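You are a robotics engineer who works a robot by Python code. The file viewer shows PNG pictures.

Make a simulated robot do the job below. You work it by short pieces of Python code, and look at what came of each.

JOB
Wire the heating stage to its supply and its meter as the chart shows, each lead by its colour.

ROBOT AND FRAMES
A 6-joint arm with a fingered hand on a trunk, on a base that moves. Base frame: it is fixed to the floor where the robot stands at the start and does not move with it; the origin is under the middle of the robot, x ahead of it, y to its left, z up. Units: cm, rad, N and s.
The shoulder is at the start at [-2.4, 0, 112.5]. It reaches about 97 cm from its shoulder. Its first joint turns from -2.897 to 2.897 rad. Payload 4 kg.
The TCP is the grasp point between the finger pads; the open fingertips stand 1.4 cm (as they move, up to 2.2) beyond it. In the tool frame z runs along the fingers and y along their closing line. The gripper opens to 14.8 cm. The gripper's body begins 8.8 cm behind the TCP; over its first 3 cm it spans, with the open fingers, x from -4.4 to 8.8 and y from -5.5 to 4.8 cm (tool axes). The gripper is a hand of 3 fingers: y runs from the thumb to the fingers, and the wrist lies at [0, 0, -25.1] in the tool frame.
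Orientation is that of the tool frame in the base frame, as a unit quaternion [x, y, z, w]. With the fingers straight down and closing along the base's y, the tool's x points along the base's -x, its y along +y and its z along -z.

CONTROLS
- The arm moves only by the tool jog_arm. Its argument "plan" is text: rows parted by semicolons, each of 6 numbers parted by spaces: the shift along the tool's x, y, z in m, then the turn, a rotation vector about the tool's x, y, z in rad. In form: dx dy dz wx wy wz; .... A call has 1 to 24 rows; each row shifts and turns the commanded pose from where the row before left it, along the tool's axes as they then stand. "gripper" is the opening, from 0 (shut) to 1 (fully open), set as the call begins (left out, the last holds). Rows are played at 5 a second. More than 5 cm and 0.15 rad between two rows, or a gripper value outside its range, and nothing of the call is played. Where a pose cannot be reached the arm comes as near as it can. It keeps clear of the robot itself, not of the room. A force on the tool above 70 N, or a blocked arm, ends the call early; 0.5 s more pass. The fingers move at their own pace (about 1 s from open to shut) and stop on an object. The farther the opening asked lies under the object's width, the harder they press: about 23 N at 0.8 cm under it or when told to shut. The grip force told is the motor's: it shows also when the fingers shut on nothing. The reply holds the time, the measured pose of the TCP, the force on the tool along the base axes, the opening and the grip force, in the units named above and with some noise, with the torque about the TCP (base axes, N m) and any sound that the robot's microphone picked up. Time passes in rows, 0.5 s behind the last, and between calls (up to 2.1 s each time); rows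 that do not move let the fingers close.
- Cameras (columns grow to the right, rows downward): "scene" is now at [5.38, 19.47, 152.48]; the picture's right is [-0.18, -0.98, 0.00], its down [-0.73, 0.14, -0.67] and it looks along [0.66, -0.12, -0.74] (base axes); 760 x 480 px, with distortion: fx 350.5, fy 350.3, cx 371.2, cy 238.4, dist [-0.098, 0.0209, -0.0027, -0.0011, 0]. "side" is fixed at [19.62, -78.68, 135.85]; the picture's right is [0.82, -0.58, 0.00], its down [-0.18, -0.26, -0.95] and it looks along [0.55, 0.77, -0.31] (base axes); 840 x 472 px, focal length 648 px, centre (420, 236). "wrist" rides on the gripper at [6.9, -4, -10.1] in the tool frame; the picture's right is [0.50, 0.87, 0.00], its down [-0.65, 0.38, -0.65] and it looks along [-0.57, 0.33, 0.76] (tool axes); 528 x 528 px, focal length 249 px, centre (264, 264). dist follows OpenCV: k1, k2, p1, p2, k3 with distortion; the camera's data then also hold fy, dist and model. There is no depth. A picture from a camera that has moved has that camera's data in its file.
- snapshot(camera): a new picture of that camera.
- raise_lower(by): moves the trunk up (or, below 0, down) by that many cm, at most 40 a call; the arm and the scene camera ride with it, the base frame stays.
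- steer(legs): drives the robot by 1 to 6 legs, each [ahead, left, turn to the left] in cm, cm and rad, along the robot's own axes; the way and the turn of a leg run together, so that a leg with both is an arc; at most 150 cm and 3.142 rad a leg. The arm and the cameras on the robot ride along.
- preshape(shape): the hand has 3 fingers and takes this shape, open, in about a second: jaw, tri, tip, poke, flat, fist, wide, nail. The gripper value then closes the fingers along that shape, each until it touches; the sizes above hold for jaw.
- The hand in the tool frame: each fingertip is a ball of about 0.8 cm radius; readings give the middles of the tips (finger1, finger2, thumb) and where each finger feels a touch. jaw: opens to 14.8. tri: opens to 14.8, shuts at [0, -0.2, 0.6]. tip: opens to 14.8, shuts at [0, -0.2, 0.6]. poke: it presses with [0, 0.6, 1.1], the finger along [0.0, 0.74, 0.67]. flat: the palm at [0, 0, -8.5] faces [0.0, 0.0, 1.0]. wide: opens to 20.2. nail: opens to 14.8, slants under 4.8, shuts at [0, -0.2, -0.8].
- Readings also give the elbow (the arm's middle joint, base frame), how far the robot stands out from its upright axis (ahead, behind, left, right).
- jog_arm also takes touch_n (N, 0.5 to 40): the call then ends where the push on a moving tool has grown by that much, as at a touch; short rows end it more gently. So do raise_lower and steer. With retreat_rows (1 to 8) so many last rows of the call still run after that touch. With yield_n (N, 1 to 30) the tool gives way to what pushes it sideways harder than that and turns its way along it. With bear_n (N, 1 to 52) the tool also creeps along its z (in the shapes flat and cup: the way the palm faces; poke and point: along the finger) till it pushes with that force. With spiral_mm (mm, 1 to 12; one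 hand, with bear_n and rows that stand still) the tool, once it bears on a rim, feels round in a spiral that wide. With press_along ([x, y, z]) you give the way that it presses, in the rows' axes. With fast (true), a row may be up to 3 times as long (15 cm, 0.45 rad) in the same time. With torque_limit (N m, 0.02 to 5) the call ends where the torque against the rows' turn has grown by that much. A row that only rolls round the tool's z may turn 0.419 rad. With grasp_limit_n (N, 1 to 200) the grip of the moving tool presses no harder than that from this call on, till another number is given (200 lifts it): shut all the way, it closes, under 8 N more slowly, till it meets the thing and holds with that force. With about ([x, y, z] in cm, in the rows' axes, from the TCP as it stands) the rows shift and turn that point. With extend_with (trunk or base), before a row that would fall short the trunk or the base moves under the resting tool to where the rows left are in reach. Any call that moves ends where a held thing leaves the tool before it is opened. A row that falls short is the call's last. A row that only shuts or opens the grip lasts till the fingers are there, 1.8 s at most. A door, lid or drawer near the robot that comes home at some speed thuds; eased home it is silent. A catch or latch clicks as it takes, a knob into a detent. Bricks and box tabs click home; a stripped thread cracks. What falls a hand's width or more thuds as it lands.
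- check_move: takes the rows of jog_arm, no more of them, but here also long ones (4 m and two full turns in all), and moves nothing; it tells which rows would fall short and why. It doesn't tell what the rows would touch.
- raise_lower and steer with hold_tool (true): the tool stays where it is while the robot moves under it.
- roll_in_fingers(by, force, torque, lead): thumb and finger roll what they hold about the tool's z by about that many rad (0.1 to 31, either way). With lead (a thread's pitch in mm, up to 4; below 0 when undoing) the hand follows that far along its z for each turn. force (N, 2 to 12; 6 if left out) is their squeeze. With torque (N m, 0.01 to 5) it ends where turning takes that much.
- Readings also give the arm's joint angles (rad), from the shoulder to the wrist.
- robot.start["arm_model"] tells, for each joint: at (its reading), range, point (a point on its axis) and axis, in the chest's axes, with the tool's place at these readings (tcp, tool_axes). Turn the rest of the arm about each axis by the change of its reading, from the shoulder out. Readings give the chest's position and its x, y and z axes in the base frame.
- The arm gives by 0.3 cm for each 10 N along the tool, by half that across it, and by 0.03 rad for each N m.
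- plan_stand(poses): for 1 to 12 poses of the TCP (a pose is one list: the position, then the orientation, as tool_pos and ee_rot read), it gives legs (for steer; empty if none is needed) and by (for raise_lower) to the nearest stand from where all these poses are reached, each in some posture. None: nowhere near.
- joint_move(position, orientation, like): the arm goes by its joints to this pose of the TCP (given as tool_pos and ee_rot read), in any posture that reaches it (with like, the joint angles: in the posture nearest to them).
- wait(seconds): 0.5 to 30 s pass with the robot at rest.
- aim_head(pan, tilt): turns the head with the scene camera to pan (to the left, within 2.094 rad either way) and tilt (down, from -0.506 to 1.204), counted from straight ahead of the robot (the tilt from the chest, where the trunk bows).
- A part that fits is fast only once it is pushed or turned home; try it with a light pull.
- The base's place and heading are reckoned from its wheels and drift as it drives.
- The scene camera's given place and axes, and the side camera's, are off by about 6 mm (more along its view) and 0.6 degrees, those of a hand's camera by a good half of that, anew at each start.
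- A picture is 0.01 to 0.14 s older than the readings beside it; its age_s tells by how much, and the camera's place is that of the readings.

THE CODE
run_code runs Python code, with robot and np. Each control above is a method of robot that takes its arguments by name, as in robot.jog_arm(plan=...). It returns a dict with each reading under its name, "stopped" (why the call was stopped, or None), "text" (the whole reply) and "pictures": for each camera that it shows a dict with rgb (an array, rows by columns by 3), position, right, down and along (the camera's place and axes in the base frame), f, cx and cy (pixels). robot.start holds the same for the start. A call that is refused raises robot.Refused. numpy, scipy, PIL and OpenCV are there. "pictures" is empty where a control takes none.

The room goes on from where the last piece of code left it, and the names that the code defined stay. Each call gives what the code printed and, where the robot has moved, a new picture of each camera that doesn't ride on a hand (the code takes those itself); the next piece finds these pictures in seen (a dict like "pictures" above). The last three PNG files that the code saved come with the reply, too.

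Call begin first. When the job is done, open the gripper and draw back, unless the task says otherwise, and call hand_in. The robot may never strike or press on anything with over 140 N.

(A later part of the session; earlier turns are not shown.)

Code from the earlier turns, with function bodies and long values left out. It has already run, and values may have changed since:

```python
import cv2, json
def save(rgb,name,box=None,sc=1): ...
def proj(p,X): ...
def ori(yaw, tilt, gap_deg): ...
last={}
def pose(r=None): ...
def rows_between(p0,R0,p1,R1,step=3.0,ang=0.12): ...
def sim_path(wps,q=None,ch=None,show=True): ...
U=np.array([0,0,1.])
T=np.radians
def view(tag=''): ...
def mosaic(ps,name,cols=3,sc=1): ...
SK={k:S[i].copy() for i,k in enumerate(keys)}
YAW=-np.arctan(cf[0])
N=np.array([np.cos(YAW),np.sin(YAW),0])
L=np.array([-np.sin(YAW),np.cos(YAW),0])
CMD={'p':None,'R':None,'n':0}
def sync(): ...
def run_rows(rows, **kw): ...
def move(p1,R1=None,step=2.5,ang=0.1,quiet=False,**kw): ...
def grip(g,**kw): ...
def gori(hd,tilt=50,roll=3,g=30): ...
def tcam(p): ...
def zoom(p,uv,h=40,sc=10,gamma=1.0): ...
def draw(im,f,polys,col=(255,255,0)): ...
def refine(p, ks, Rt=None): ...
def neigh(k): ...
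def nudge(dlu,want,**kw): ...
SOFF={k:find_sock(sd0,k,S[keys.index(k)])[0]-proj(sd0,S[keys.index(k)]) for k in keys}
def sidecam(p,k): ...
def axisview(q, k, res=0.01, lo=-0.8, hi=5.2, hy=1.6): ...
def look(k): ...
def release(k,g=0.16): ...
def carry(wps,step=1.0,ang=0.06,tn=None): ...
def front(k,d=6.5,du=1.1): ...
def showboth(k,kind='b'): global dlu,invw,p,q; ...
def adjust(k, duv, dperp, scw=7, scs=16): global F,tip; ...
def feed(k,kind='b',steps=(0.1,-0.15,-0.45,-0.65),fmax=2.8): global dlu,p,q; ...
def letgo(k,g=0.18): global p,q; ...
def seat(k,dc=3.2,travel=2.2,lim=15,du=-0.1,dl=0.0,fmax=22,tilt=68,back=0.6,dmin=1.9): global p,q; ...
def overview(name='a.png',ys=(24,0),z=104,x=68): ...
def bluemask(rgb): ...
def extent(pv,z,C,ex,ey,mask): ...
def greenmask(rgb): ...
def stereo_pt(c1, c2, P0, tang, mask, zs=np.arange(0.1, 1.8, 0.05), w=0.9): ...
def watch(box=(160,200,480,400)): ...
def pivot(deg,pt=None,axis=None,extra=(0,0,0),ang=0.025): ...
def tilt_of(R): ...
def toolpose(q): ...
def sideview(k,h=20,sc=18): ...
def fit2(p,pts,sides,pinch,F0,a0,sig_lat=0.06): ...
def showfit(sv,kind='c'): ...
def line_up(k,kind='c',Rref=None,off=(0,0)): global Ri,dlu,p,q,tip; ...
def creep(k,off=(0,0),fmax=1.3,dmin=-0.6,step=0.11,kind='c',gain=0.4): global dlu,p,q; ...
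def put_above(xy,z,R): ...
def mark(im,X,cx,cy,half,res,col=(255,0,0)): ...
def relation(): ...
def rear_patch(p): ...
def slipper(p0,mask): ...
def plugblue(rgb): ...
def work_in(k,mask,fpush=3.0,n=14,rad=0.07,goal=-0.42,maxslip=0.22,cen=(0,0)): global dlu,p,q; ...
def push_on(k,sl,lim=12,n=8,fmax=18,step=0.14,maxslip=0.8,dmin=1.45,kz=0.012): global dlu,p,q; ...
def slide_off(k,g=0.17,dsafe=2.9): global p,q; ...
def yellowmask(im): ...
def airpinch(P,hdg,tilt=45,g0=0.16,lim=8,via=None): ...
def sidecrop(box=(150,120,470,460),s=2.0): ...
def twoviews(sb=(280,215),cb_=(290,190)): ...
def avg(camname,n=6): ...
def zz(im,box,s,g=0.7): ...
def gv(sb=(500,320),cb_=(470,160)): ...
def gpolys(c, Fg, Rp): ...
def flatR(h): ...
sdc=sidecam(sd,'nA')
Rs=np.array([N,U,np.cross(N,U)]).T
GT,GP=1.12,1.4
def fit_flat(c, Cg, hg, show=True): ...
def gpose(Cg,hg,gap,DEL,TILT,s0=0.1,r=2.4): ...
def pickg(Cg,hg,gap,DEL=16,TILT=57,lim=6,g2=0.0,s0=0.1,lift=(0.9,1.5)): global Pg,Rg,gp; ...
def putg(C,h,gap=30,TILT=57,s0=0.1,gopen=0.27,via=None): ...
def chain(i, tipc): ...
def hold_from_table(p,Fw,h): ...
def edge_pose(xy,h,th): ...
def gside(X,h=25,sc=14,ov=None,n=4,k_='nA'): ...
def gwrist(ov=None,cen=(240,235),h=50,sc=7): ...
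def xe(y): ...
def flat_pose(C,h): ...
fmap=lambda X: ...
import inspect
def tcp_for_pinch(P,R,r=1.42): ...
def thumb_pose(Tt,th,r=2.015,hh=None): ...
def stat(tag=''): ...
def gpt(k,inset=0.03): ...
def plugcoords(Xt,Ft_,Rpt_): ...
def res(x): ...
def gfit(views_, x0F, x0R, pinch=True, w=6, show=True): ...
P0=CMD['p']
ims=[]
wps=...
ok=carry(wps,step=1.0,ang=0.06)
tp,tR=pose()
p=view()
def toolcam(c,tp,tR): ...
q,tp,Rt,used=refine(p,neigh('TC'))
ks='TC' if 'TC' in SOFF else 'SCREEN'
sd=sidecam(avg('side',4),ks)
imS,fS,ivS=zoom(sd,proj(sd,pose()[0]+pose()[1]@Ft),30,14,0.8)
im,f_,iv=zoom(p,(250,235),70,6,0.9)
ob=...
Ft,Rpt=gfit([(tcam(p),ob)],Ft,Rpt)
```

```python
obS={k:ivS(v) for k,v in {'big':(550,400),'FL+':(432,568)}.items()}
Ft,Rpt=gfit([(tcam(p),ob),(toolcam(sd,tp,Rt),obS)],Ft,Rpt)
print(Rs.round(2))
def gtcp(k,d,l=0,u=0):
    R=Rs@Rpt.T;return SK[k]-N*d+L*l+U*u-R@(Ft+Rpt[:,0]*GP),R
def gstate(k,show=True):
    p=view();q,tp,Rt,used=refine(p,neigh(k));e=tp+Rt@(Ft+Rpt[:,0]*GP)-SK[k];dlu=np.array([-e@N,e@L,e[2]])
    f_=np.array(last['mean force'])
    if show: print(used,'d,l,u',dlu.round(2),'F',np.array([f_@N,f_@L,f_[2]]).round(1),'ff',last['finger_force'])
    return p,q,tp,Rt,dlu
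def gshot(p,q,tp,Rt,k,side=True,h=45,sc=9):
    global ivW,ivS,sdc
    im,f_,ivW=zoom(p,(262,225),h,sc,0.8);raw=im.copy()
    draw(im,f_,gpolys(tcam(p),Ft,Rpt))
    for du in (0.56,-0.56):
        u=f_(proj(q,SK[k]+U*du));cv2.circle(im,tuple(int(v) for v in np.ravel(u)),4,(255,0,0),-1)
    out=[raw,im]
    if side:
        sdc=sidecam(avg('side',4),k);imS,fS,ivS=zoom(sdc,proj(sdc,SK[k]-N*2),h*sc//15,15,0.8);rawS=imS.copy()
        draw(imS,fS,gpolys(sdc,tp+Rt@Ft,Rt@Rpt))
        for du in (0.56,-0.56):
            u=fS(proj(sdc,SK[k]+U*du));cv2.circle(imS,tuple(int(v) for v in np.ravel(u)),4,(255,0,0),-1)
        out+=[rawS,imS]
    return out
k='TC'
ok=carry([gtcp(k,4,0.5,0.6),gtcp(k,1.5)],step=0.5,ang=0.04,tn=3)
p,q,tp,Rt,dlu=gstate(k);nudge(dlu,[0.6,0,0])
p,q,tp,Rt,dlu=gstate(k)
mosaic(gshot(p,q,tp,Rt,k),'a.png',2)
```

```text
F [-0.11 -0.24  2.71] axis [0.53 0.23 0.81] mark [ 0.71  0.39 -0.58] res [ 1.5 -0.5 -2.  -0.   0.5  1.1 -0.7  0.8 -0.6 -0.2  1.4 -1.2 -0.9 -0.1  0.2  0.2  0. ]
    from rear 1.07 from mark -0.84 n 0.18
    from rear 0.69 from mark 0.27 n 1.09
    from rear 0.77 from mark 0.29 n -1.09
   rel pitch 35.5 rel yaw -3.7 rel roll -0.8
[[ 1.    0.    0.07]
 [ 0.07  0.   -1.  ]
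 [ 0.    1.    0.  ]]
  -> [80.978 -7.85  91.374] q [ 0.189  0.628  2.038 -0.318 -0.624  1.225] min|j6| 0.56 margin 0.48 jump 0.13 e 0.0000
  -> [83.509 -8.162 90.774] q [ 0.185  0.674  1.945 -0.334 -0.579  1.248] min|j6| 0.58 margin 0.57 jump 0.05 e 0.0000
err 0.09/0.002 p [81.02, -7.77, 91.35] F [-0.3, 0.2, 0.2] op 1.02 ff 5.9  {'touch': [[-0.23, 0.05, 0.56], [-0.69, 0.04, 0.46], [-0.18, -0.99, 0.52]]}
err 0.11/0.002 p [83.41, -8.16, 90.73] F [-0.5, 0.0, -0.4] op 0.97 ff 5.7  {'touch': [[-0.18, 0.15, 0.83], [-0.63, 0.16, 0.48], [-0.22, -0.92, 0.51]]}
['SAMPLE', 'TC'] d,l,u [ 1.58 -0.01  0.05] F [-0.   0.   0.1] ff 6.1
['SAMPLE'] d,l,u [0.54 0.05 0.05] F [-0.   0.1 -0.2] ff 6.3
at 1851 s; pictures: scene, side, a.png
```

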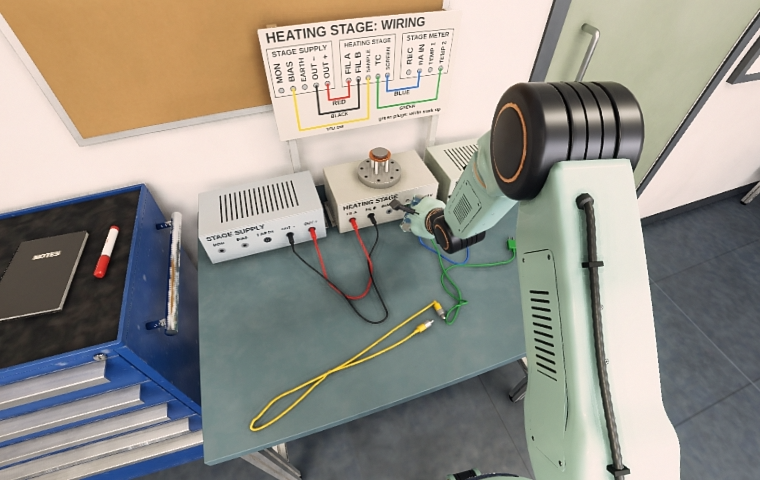

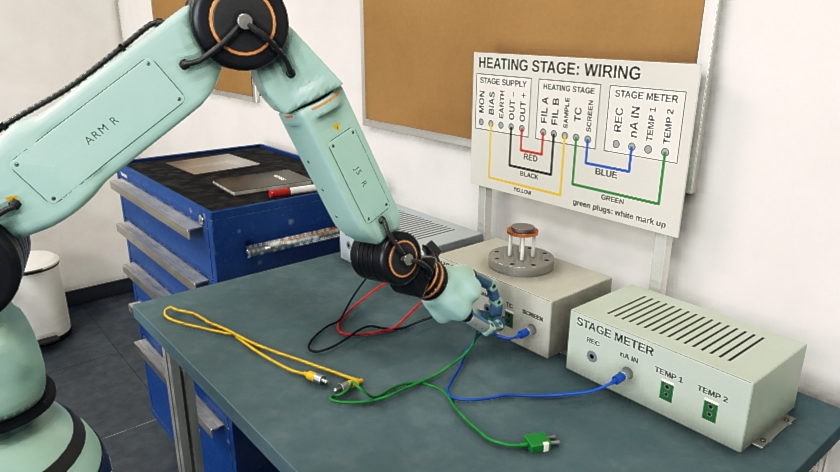

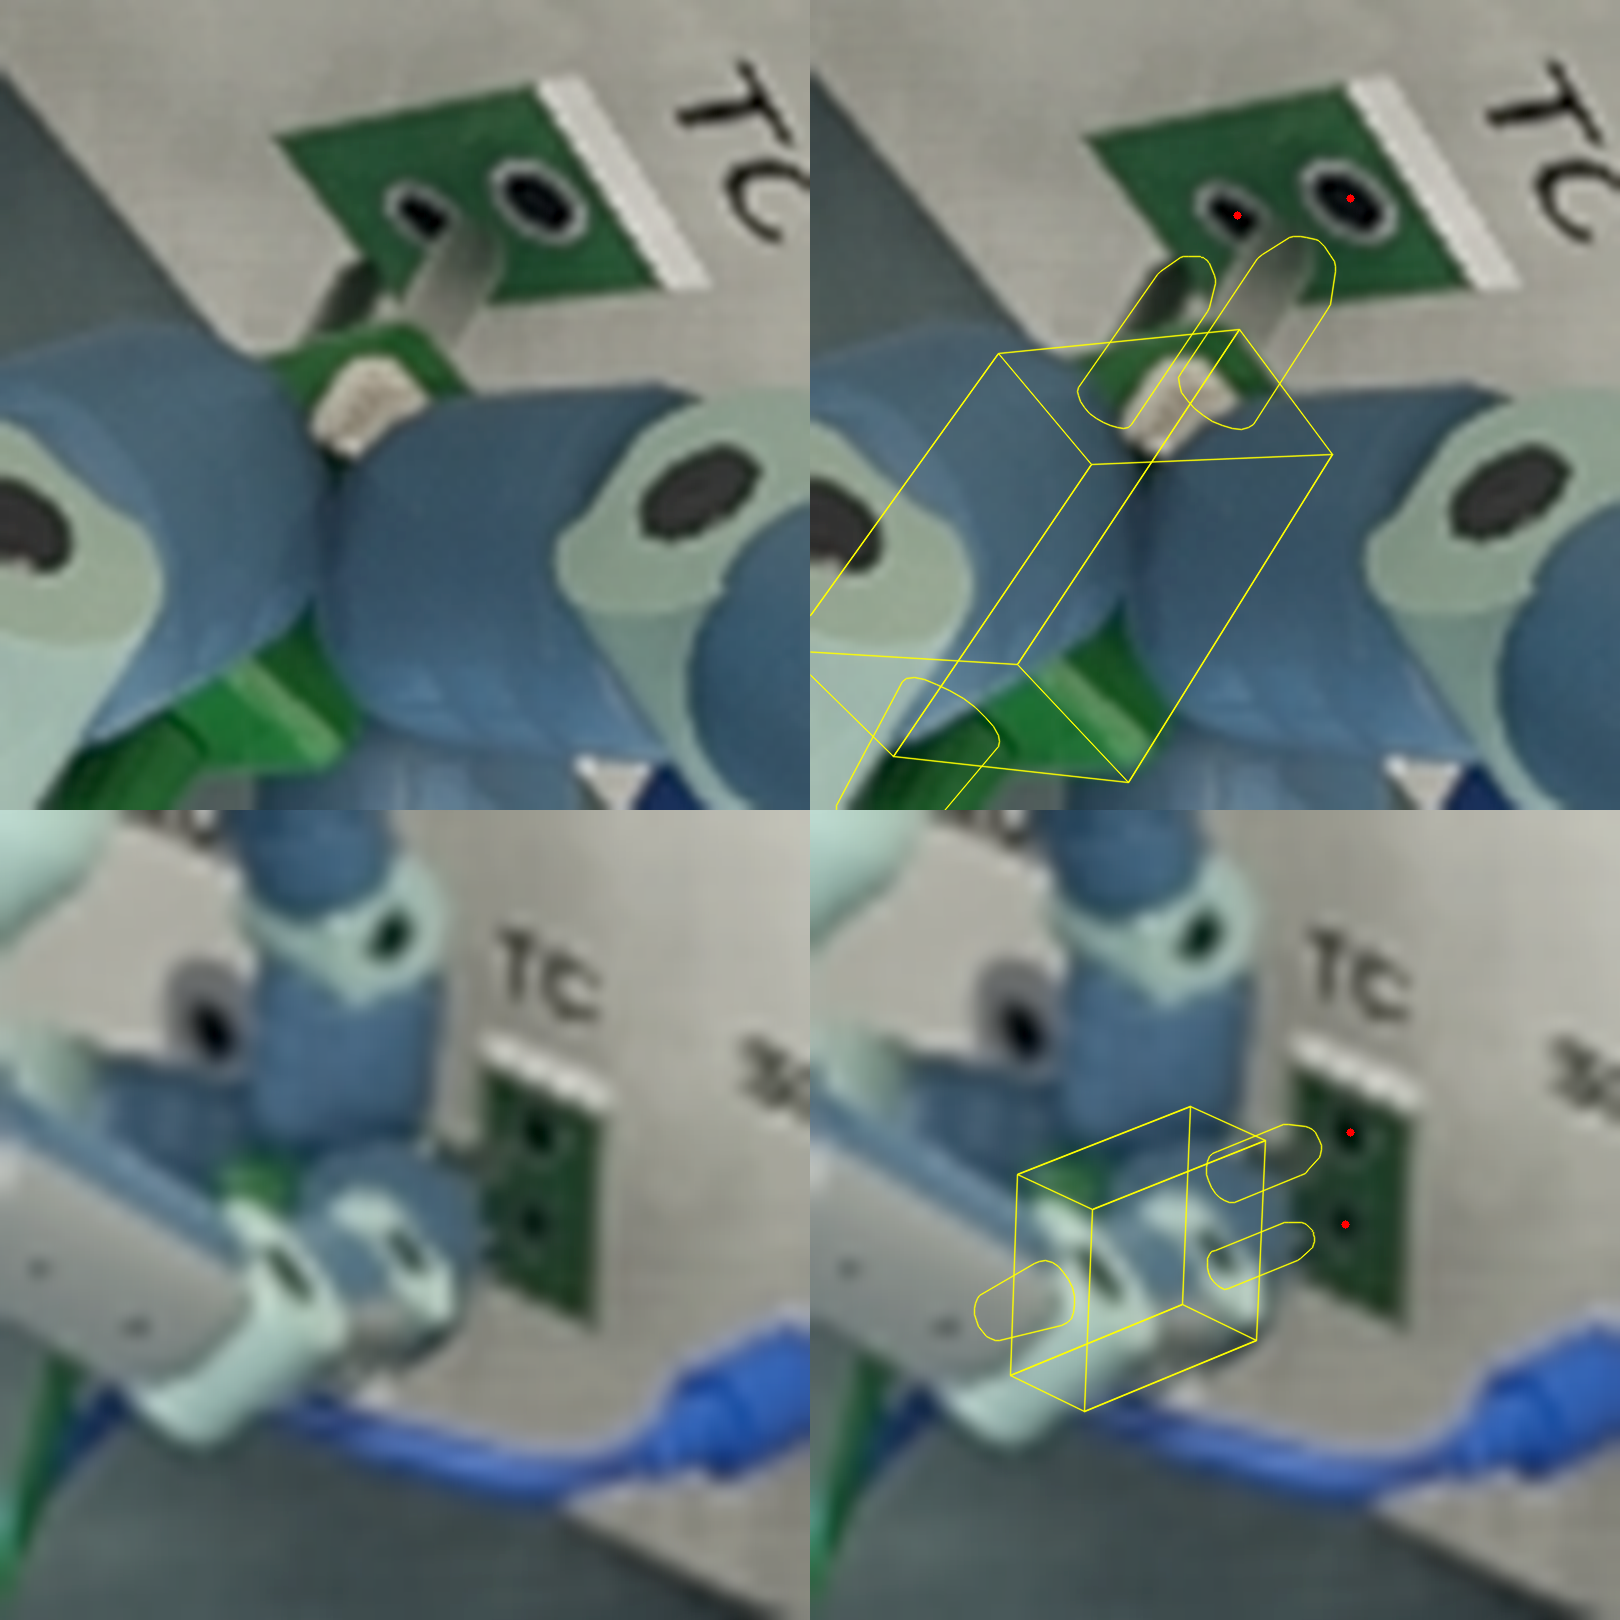

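```python
ob={k_:ivW(v) for k_,v in {'FM-':(410,326),'RM-':(232,672),'RM+':(350,758),'big':(483,228),'small':(378,260)}.items()}
Ft,Rpt=gfit([(tcam(p),ob)],Ft,Rpt)
e=tp+Rt@(Ft+Rpt[:,0]*GP)-SK[k];print([-e@N,e@L,e[2]])
P_,R_=gtcp(k,0.3,0,0.02)
off=CMD['p']-tp;print(off)
move(P_+off*0.7,R_,step=0.3,ang=0.04,quiet=True)
p,q,tp,Rt,dlu=gstate(k)
mosaic(gshot(p,q,tp,Rt,k),'a.png',2)
```

```text
F [-0.14 -0.24  2.77] axis [0.52 0.14 0.84] mark [ 0.78  0.32 -0.54] res [-0.  -0.6 -0.2 -0.6  0.1  1.   0.1 -0.  -0.1  0.  -0.4]
    from rear 0.92 from mark -0.68 n 0.11
    from rear 0.54 from mark 0.33 n 1.04
    from rear 0.74 from mark 0.13 n -1.12
   rel pitch 32.0 rel yaw -7.9 rel roll -6.5
[np.float64(0.5113425222611152), np.float64(0.14017965990192574), np.float64(-0.0905273437720524)]
[ 0.01  -0.041 -0.089]
['SAMPLE'] d,l,u [ 0.37  0.03 -0.09] F [-0.2 -0.2 -0.1] ff 6.3
at 1852 s; pictures: scene, side, a.png
```

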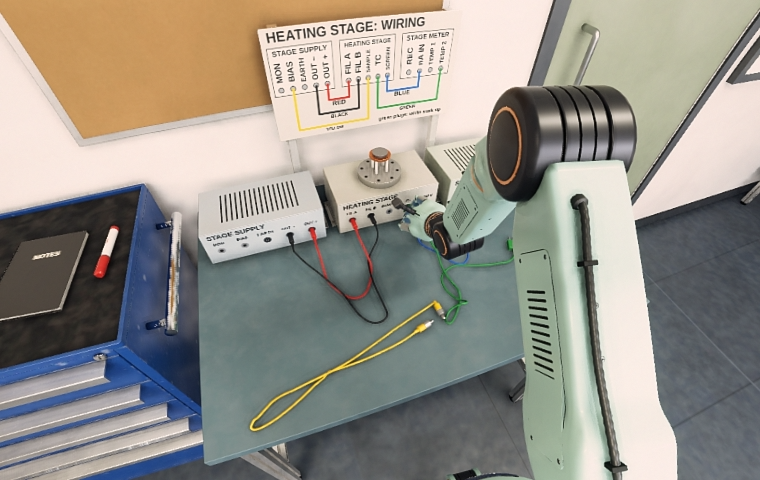

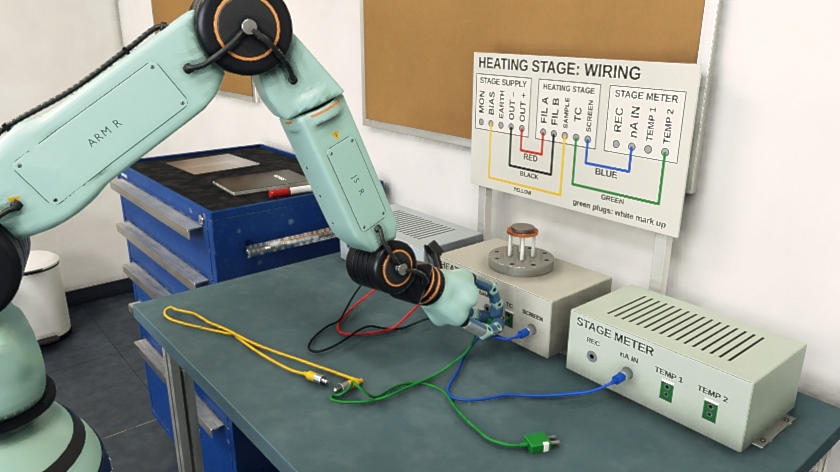

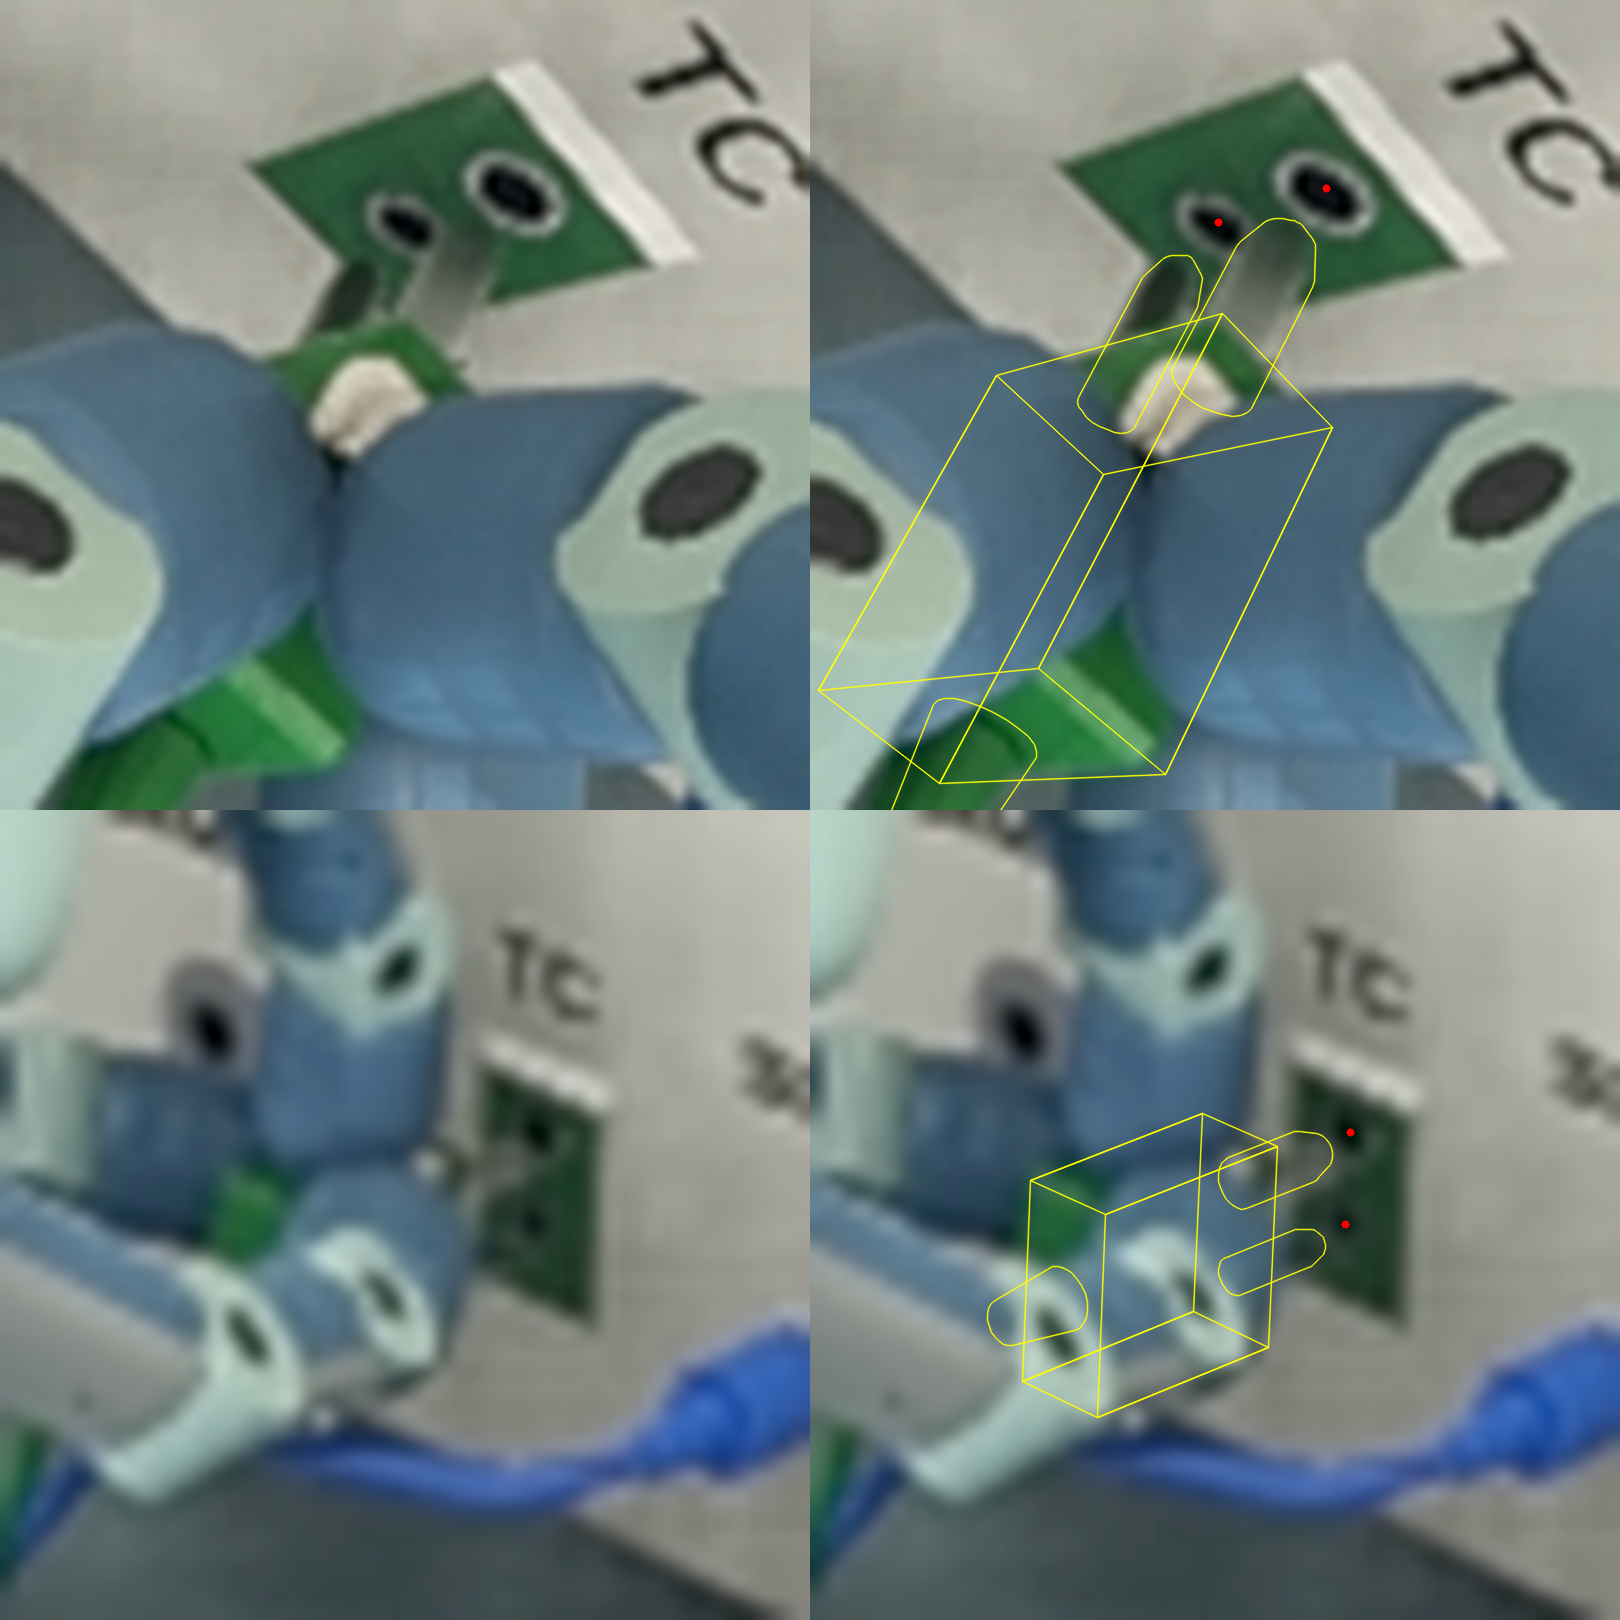

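```python
def gtrack(p0,boxes):
    ts=[cv2.resize(p0['rgb'][y0:y1,x0:x1].astype(np.float32),None,fx=4,fy=4,interpolation=cv2.INTER_CUBIC) for x0,y0,x1,y1 in boxes]
    def feat(a): return a[...,1]-0.5*(a[...,0]+a[...,2])
    def f(p):
        out=[]
        for (x0,y0,x1,y1),t in zip(boxes,ts):
            m=cv2.resize(p['rgb'][y0-10:y1+10,x0-10:x1+10].astype(np.float32),None,fx=4,fy=4,interpolation=cv2.INTER_CUBIC)
            r=cv2.matchTemplate(feat(m),feat(t),cv2.TM_CCOEFF_NORMED);j,i=np.unravel_index(np.argmax(r),r.shape);out.append((np.array([i,j])/4-10).tolist())
        return out
    return f
def gwork(k,n=8,fpush=2.5,cen=(0,0),rad=0.06,step=0.12,goal=-0.7,maxslip=4):
    global p,q,tp,Rt,dlu
    u=proj(tcam(p),Ft+Rpt@gpt('RM+')).astype(int);tr=gtrack(p,[(u[0]-12,u[1]-6,u[0]+5,u[1]+6)])
    ims=[];fN=0;ang=0;prev=np.zeros(2)
    for i in range(n):
        if fN<0.7: e=(np.array(cen)-dlu[1:])*0.5;dn=step
        else:
            dn=float(np.clip((fpush-fN)*0.04,-0.04,0.09));e=np.zeros(2)
            if fN>fpush*0.6: ang+=1.57;new=rad*np.array([np.cos(ang),np.sin(ang)]);e=new-prev;prev=new
        run_rows(rows_between(CMD['p'],CMD['R'],CMD['p']+N*dn+L*e[0]+U*e[1],CMD['R'],0.3));hd_=last.get('heard')
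        p,q,tp,Rt,dlu=gstate(k);fN=-np.array(last['mean force'])@N;s_=tr(p);print('    slip px',s_,hd_ or '')
        ims.append(zoom(p,(262,228),48,5,0.8)[0])
        if dlu[0]<goal or np.abs(s_).max()>maxslip or hd_ or not last.get('touch'): break
    mosaic(ims[-8:],'a.png',4)
gwork(k,n=8,cen=(-0.02,0.03))
```

```text
['SAMPLE'] d,l,u [ 0.26  0.   -0.  ] F [-0.2  0.3 -0.3] ff 6.2
    slip px [[0.0, 0.0]] 
['SAMPLE'] d,l,u [ 0.09 -0.05 -0.02] F [-0.4 -0.1 -0.1] ff 5.9
    slip px [[0.0, 0.0]] 
['SAMPLE', 'TC'] d,l,u [-0.07 -0.05  0.06] F [-0.6  0.  -0.6] ff 6.3
    slip px [[0.0, 0.0]] 
['SAMPLE'] d,l,u [-0.13 -0.06  0.09] F [-0.1  0.5  0.1] ff 6.1
    slip px [[0.25, 0.0]] 
['SAMPLE'] d,l,u [-0.23 -0.    0.09] F [-1.4 -0.3 -0.3] ff 5.8
    slip px [[0.25, 0.25]] 
['SAMPLE'] d,l,u [-0.24 -0.03  0.05] F [-2.1  0.6  1.3] ff 5.2
    slip px [[0.25, 0.25]] 
['SAMPLE'] d,l,u [-0.27 -0.06  0.13] F [-2.   0.7  0.4] ff 6.3
    slip px [[0.5, 0.5]] 
['SAMPLE'] d,l,u [-0.28 -0.08  0.09] F [-2.6  0.6  0.8] ff 6.0
    slip px [[0.5, 0.5]]
at 1860 s; pictures: scene, side, a.png
```

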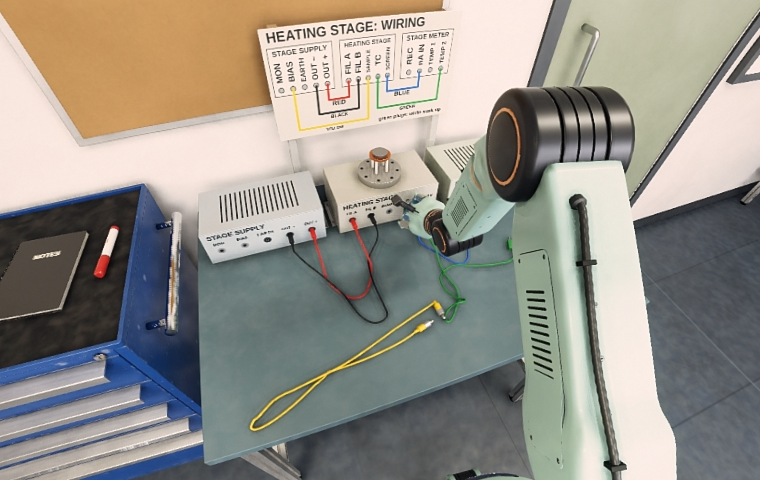

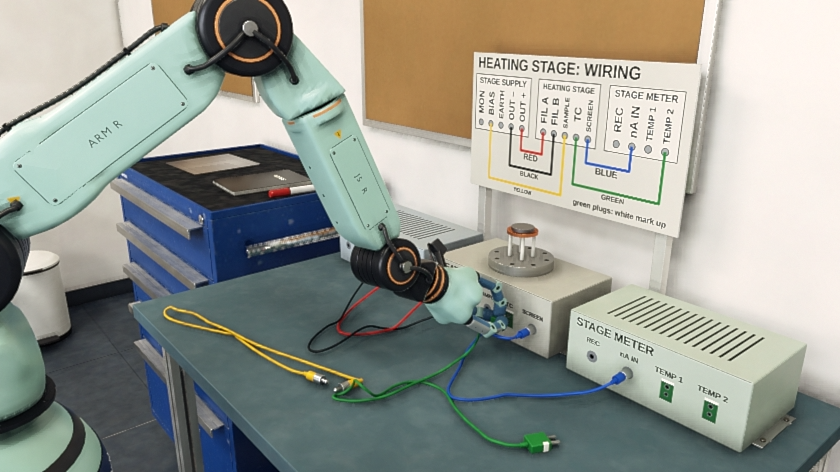

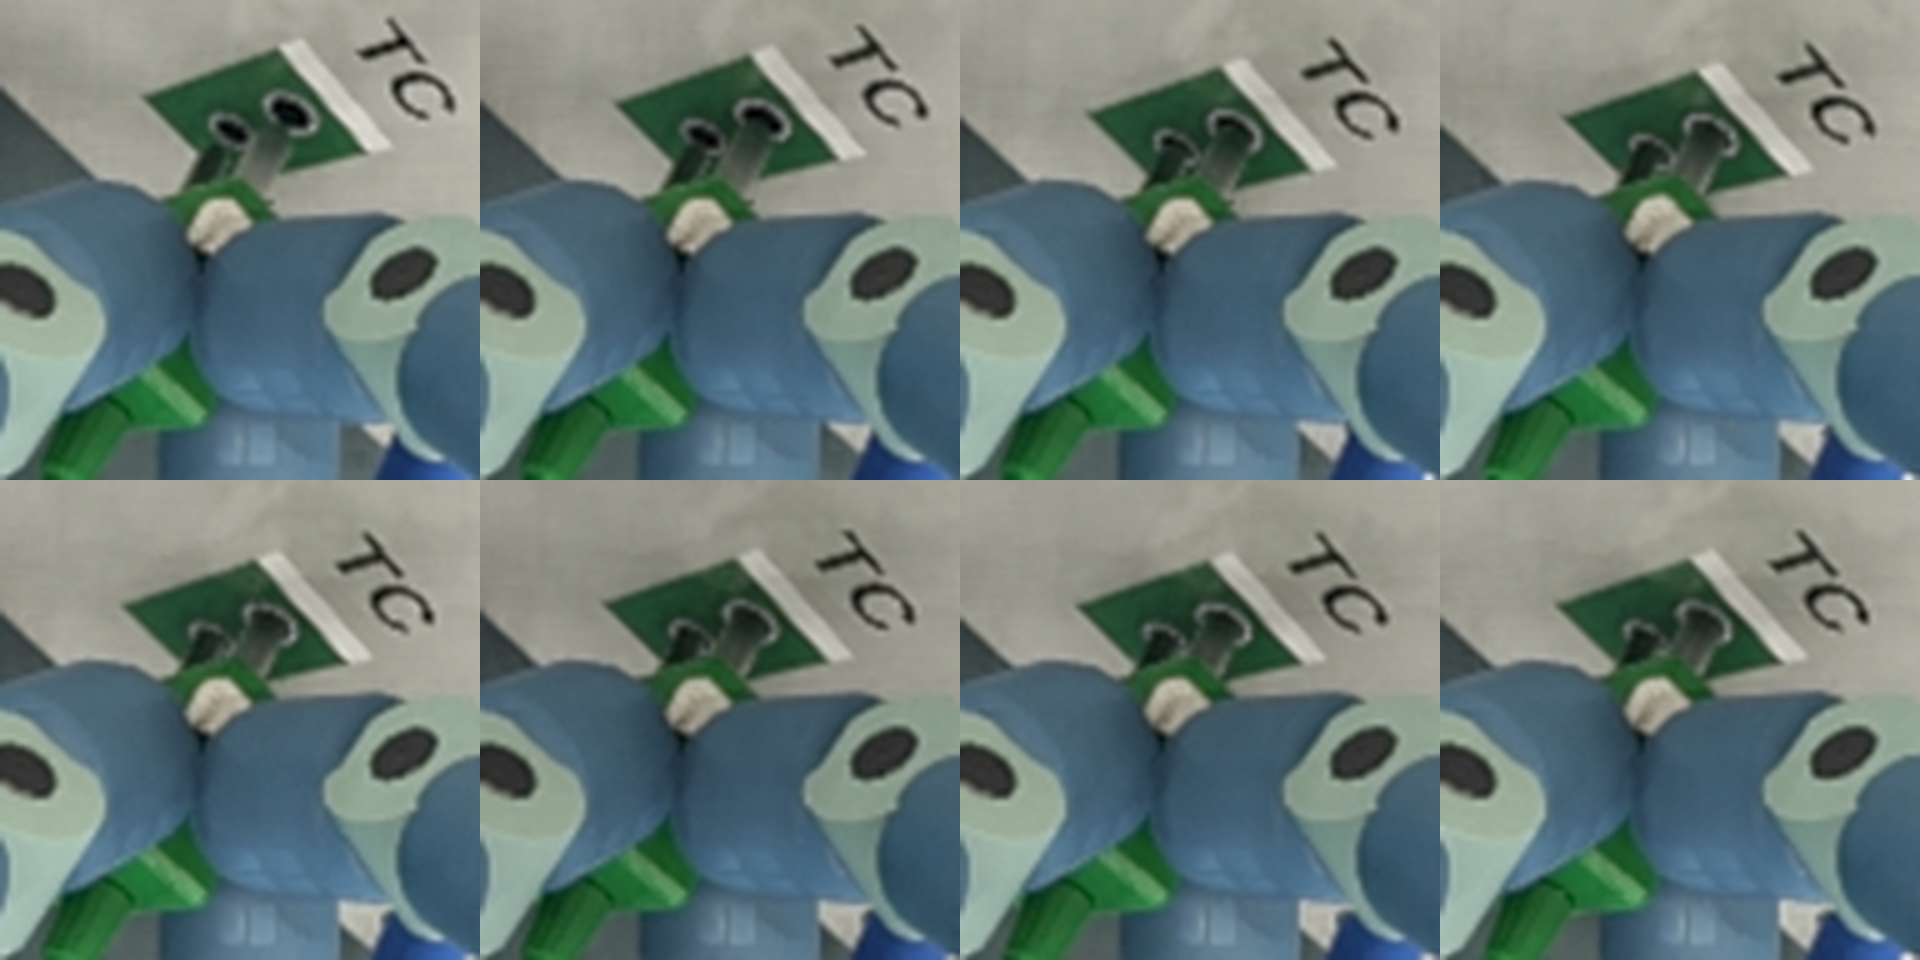

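```python
def gpush(k,n=6,step=0.12,fmax=9,maxslip=4,kz=0.015,goal=-1.45,**kw):
    global p,q,tp,Rt,dlu
    u=proj(tcam(p),Ft+Rpt@gpt('RM+')).astype(int);tr=gtrack(p,[(u[0]-12,u[1]-6,u[0]+5,u[1]+6)])
    ims=[];f_=np.array(last['mean force'] if 'mean force' in last else last['force']);snapd=False
    for i in range(n):
        r=run_rows(rows_between(CMD['p'],CMD['R'],CMD['p']+N*step+L*np.clip(kz*f_@L,-0.04,0.04)+U*np.clip(kz*f_[2],-0.04,0.04),CMD['R'],0.3),**kw);hd_=r.get('heard')
        p=robot.snapshot(camera='wrist')['pictures']['wrist'];p['tool']=pose();q,tp,Rt,used=refine(p,neigh(k));e=tp+Rt@(Ft+Rpt[:,0]*GP)-SK[k];dlu=np.array([-e@N,e@L,e[2]])
        f_=np.array(r['force']);s_=tr(p)
        print('d,l,u',dlu.round(2),'F',np.array([f_@N,f_@L,f_[2]]).round(1),'ff',r['finger_force'],'slip px',s_,hd_ or '',r.get('touch'))
        ims.append(zoom(p,(262,235),48,5,0.8)[0])
        if hd_: snapd=True;break
        if dlu[0]<goal or np.abs(s_).max()>maxslip or not last.get('touch') or f_@N<-fmax: break
    mosaic(ims[-8:],'a.png',4);return snapd
gpush(k,n=6,fmax=7.5,maxslip=3)
```

```text
d,l,u [-0.38 -0.06  0.14] F [-3.4 -1.1  1.3] ff 5.7 slip px [[0.0, 0.25]]  [[0.02, 0.2, 0.95], [-0.59, 0.24, 0.53], [-0.13, -0.88, 0.49]]
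d,l,u [-0.45 -0.05  0.17] F [-2.8  0.7  1.3] ff 5.9 slip px [[0.0, 0.5]]  [[-0.05, 0.24, 0.86], [-0.57, 0.27, 0.44], [-0.19, -0.91, 0.5]]
d,l,u [-0.5  -0.04  0.17] F [-5.5  0.6  2.1] ff 6.2 slip px [[0.25, 0.75]]  [[0.0, 0.21, 0.89], [-0.56, 0.19, 0.53], [-0.05, -0.94, 0.5]]
d,l,u [-0.64 -0.05  0.16] F [-5.6  0.6  2.8] ff 5.7 slip px [[0.25, 1.0]]  [[0.05, 0.13, 0.73], [-0.58, 0.24, 0.54], [-0.06, -0.85, 0.47]]
d,l,u [-0.81 -0.04  0.17] F [-4.4 -0.1  1.1] ff 6.3 slip px [[0.0, 1.0]]  [[0.0, 0.19, 0.75], [-0.66, 0.24, 0.49], [-0.09, -0.74, 0.47]]
d,l,u [-0.84 -0.04  0.19] F [-5.   0.5  1.8] ff 5.8 slip px [[0.25, 1.0]]  [[-0.04, 0.21, 0.82], [-0.54, 0.21, 0.52], [-0.07, -0.72, 0.57]]
at 1863 s; pictures: scene, side, a.png
```

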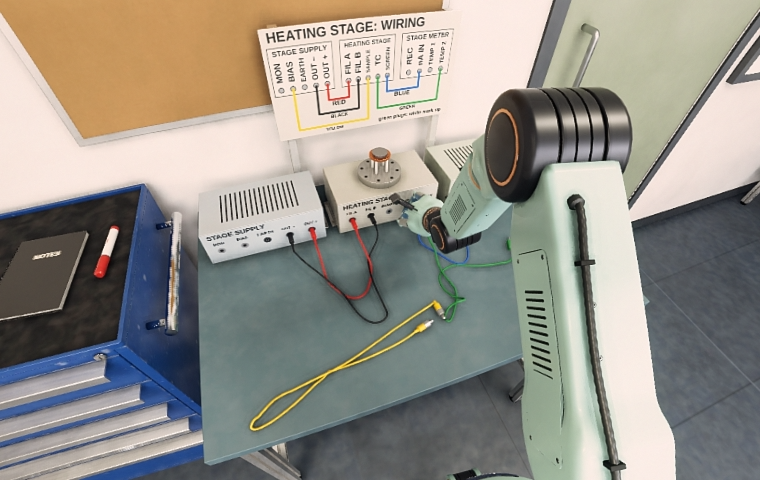

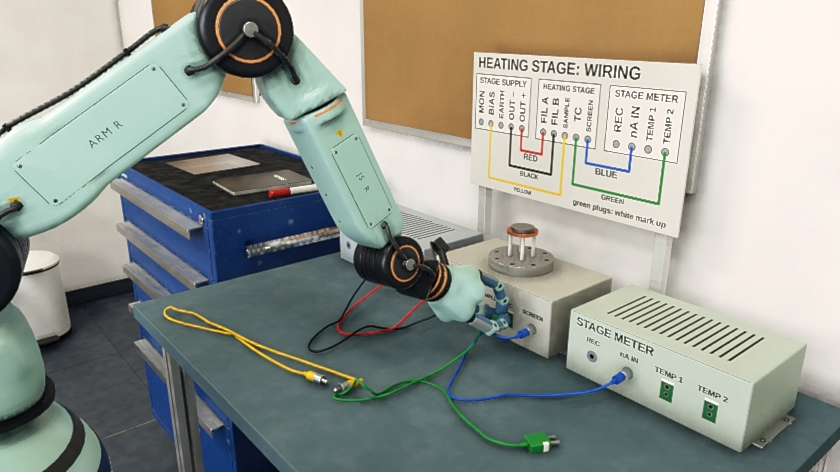

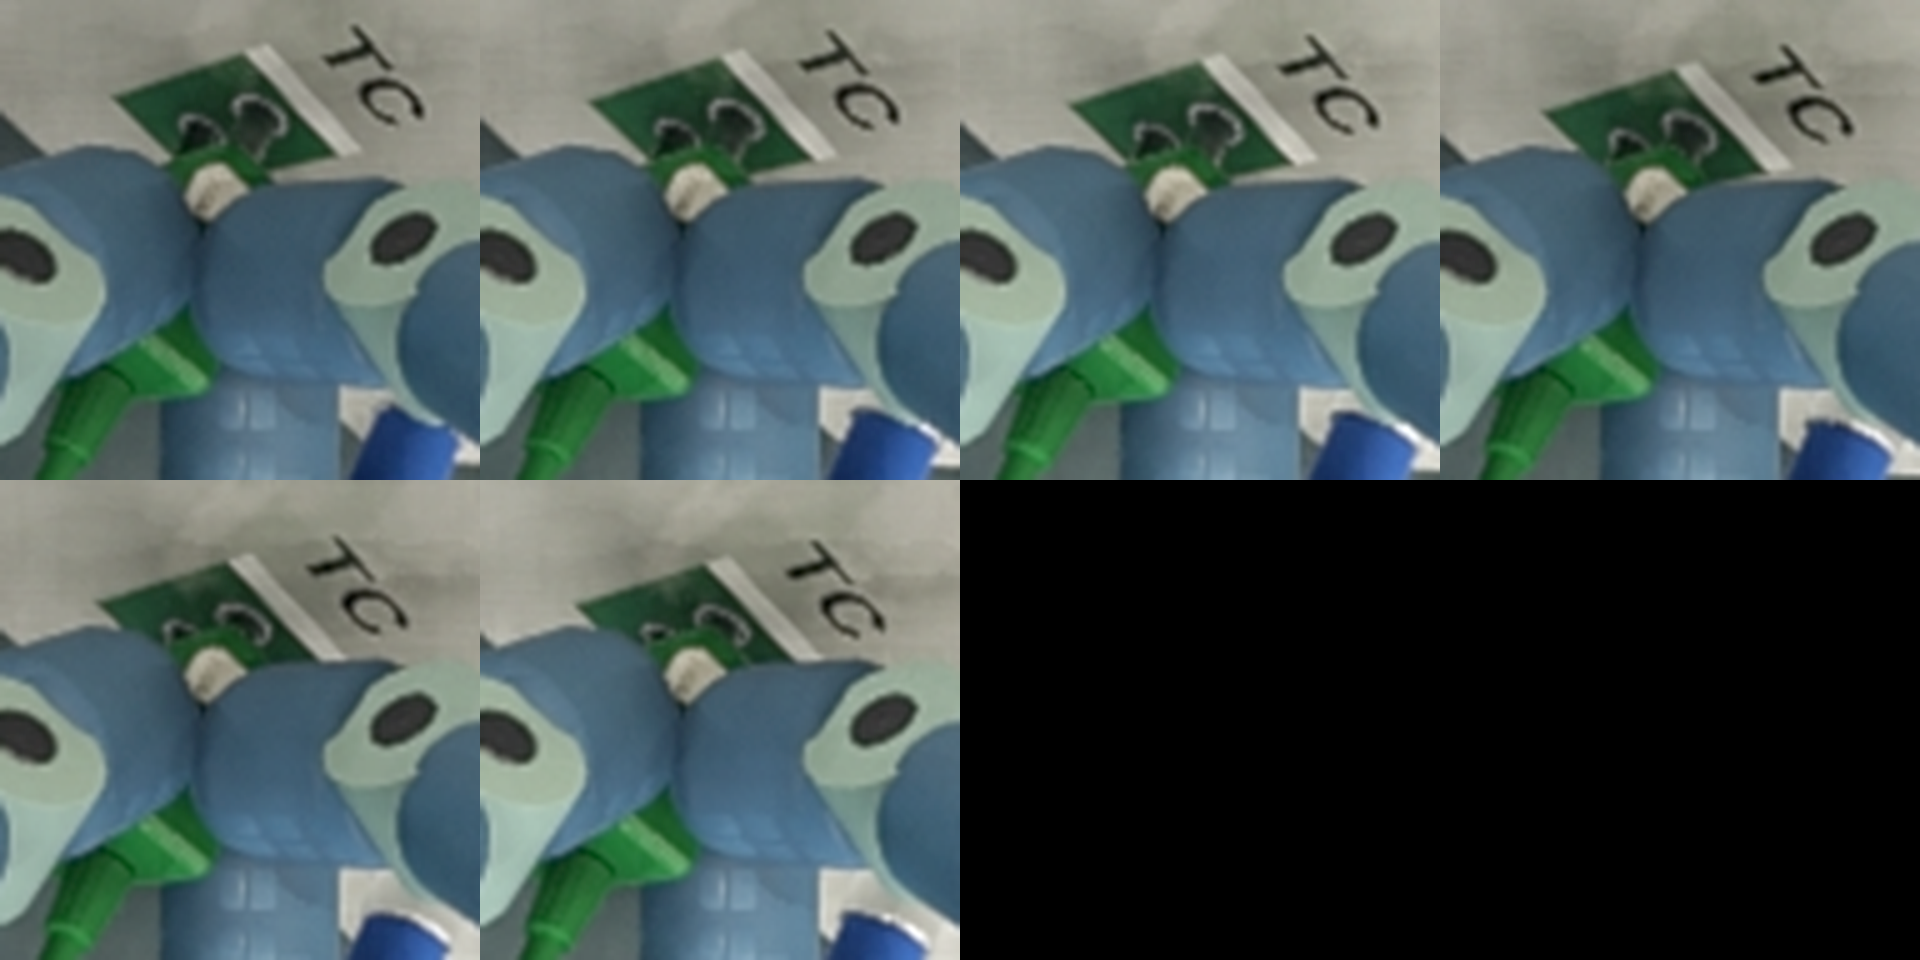

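```python
gpush(k,n=8,fmax=12,maxslip=4,goal=-1.7,step=0.14,grasp_limit_n=8)
```

```text
d,l,u [-0.93 -0.01  0.18] F [-6.9 -0.2  2.5] ff 6.0 slip px [[-0.5, 0.5]]  [[0.06, 0.25, 0.88], [-0.6, 0.24, 0.48], [-0.12, -0.82, 0.47]]
d,l,u [-1.   -0.    0.21] F [-8.2 -1.1  2.8] ff 5.4 slip px [[-1.0, 1.5]]  [[-0.05, 0.16, 0.96], [-0.57, 0.22, 0.48], [-0.09, -0.8, 0.5]]
d,l,u [-1.11 -0.01  0.32] F [-8.8 -1.1  1.5] ff 7.2 slip px [[-2.0, 3.5]]  [[-0.13, 0.18, 0.89], [-0.57, 0.19, 0.45], [-0.12, -0.81, 0.48]]
d,l,u [-1.22 -0.01  0.37] F [-10.6   0.4   1.8] ff 5.8 slip px [[-3.25, 5.0]]  [[-0.21, 0.25, 0.82], [-0.65, 0.21, 0.45], [-0.06, -0.78, 0.56]]
at 1865 s; pictures: scene, side, a.png
```

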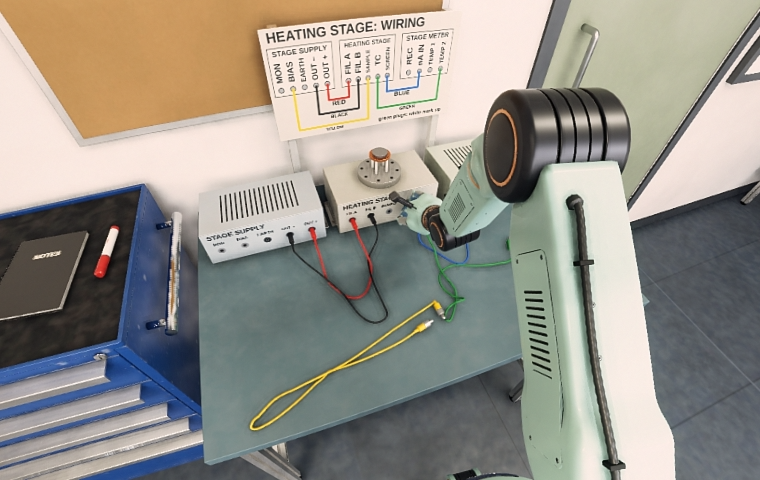

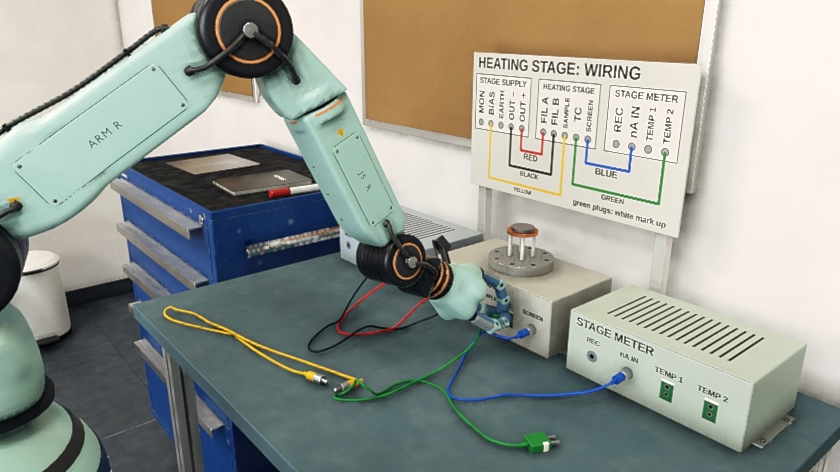

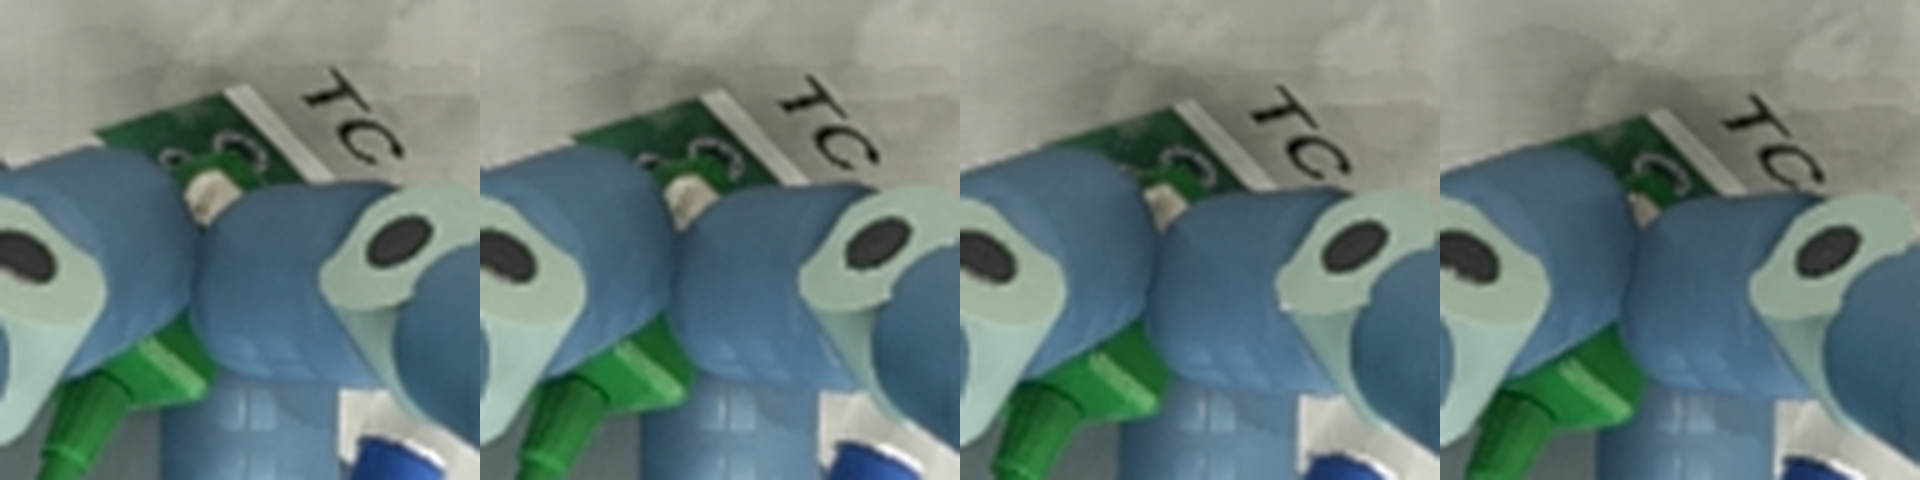

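```python
move(CMD['p']-N*0.3-U*0.05,step=0.15,quiet=True);stat()
grip(0.17,grasp_limit_n=200);sync()
move(CMD['p']-N*1.5+U*0.4,step=0.4,quiet=True)
move(CMD['p']-N*1.0+U*2.0,ori(YAW,T(55),30),step=0.5,ang=0.05,gripper=0.3)
p,q=look(k)
sdc=sidecam(avg('side',4),k);imS,fS,ivS=zoom(sdc,proj(sdc,SK[k]-N*2),30,14,0.8)
im,f_,iv=zoom(p,proj(q,SK[k]-N*1.5),60,7,0.8)
draw(im,f_,gpolys(q,SK[k]-N*0.5,Rs))
mosaic([im,imS],'a.png',2)
save(axisview(q,k,hy=2.2),'b.png')
```

```text
op 0.94 ff 4.9 F [-2.81, 0.28, 1.99] touch [[-0.08, -0.03, 0.74], [-0.56, 0.28, 0.44], [-0.13, -0.85, 0.45]] 
    [[86.78, -7.99, 91.19], [86.36, -9.09, 90.39], [86.42, -6.86, 90.42]] [[0.41, 0.14, 0.37], [-0.84, 0.81, 0.45], [0.07, -1.22, 0.5]]
grip p [86.24, -8.01, 90.79] F [-0.2, 0.3, -0.6] op 2.46 ff 0.1  {'mean force': [-0.99, 0.24, 0.56]}
   tips [[1.79, 0.87, 0.58], [-1.67, 0.94, 0.59], [-0.02, -2.01, 0.5]]
err 0.07/0.007 p [83.73, -8.17, 93.21] F [0.4, 0.1, 0.3] op 4.23 ff 0.0  
TCP d,l,u [ 4.789 -0.043  4.189] F [-0.238 -0.103 -0.23 ] ff 0.0 tips [[2.56, 1.49, 0.55], [-2.62, 1.46, 0.53], [0.0, -2.98, 0.59]] None
at 1871 s; pictures: scene, side, a.png, b.png
```

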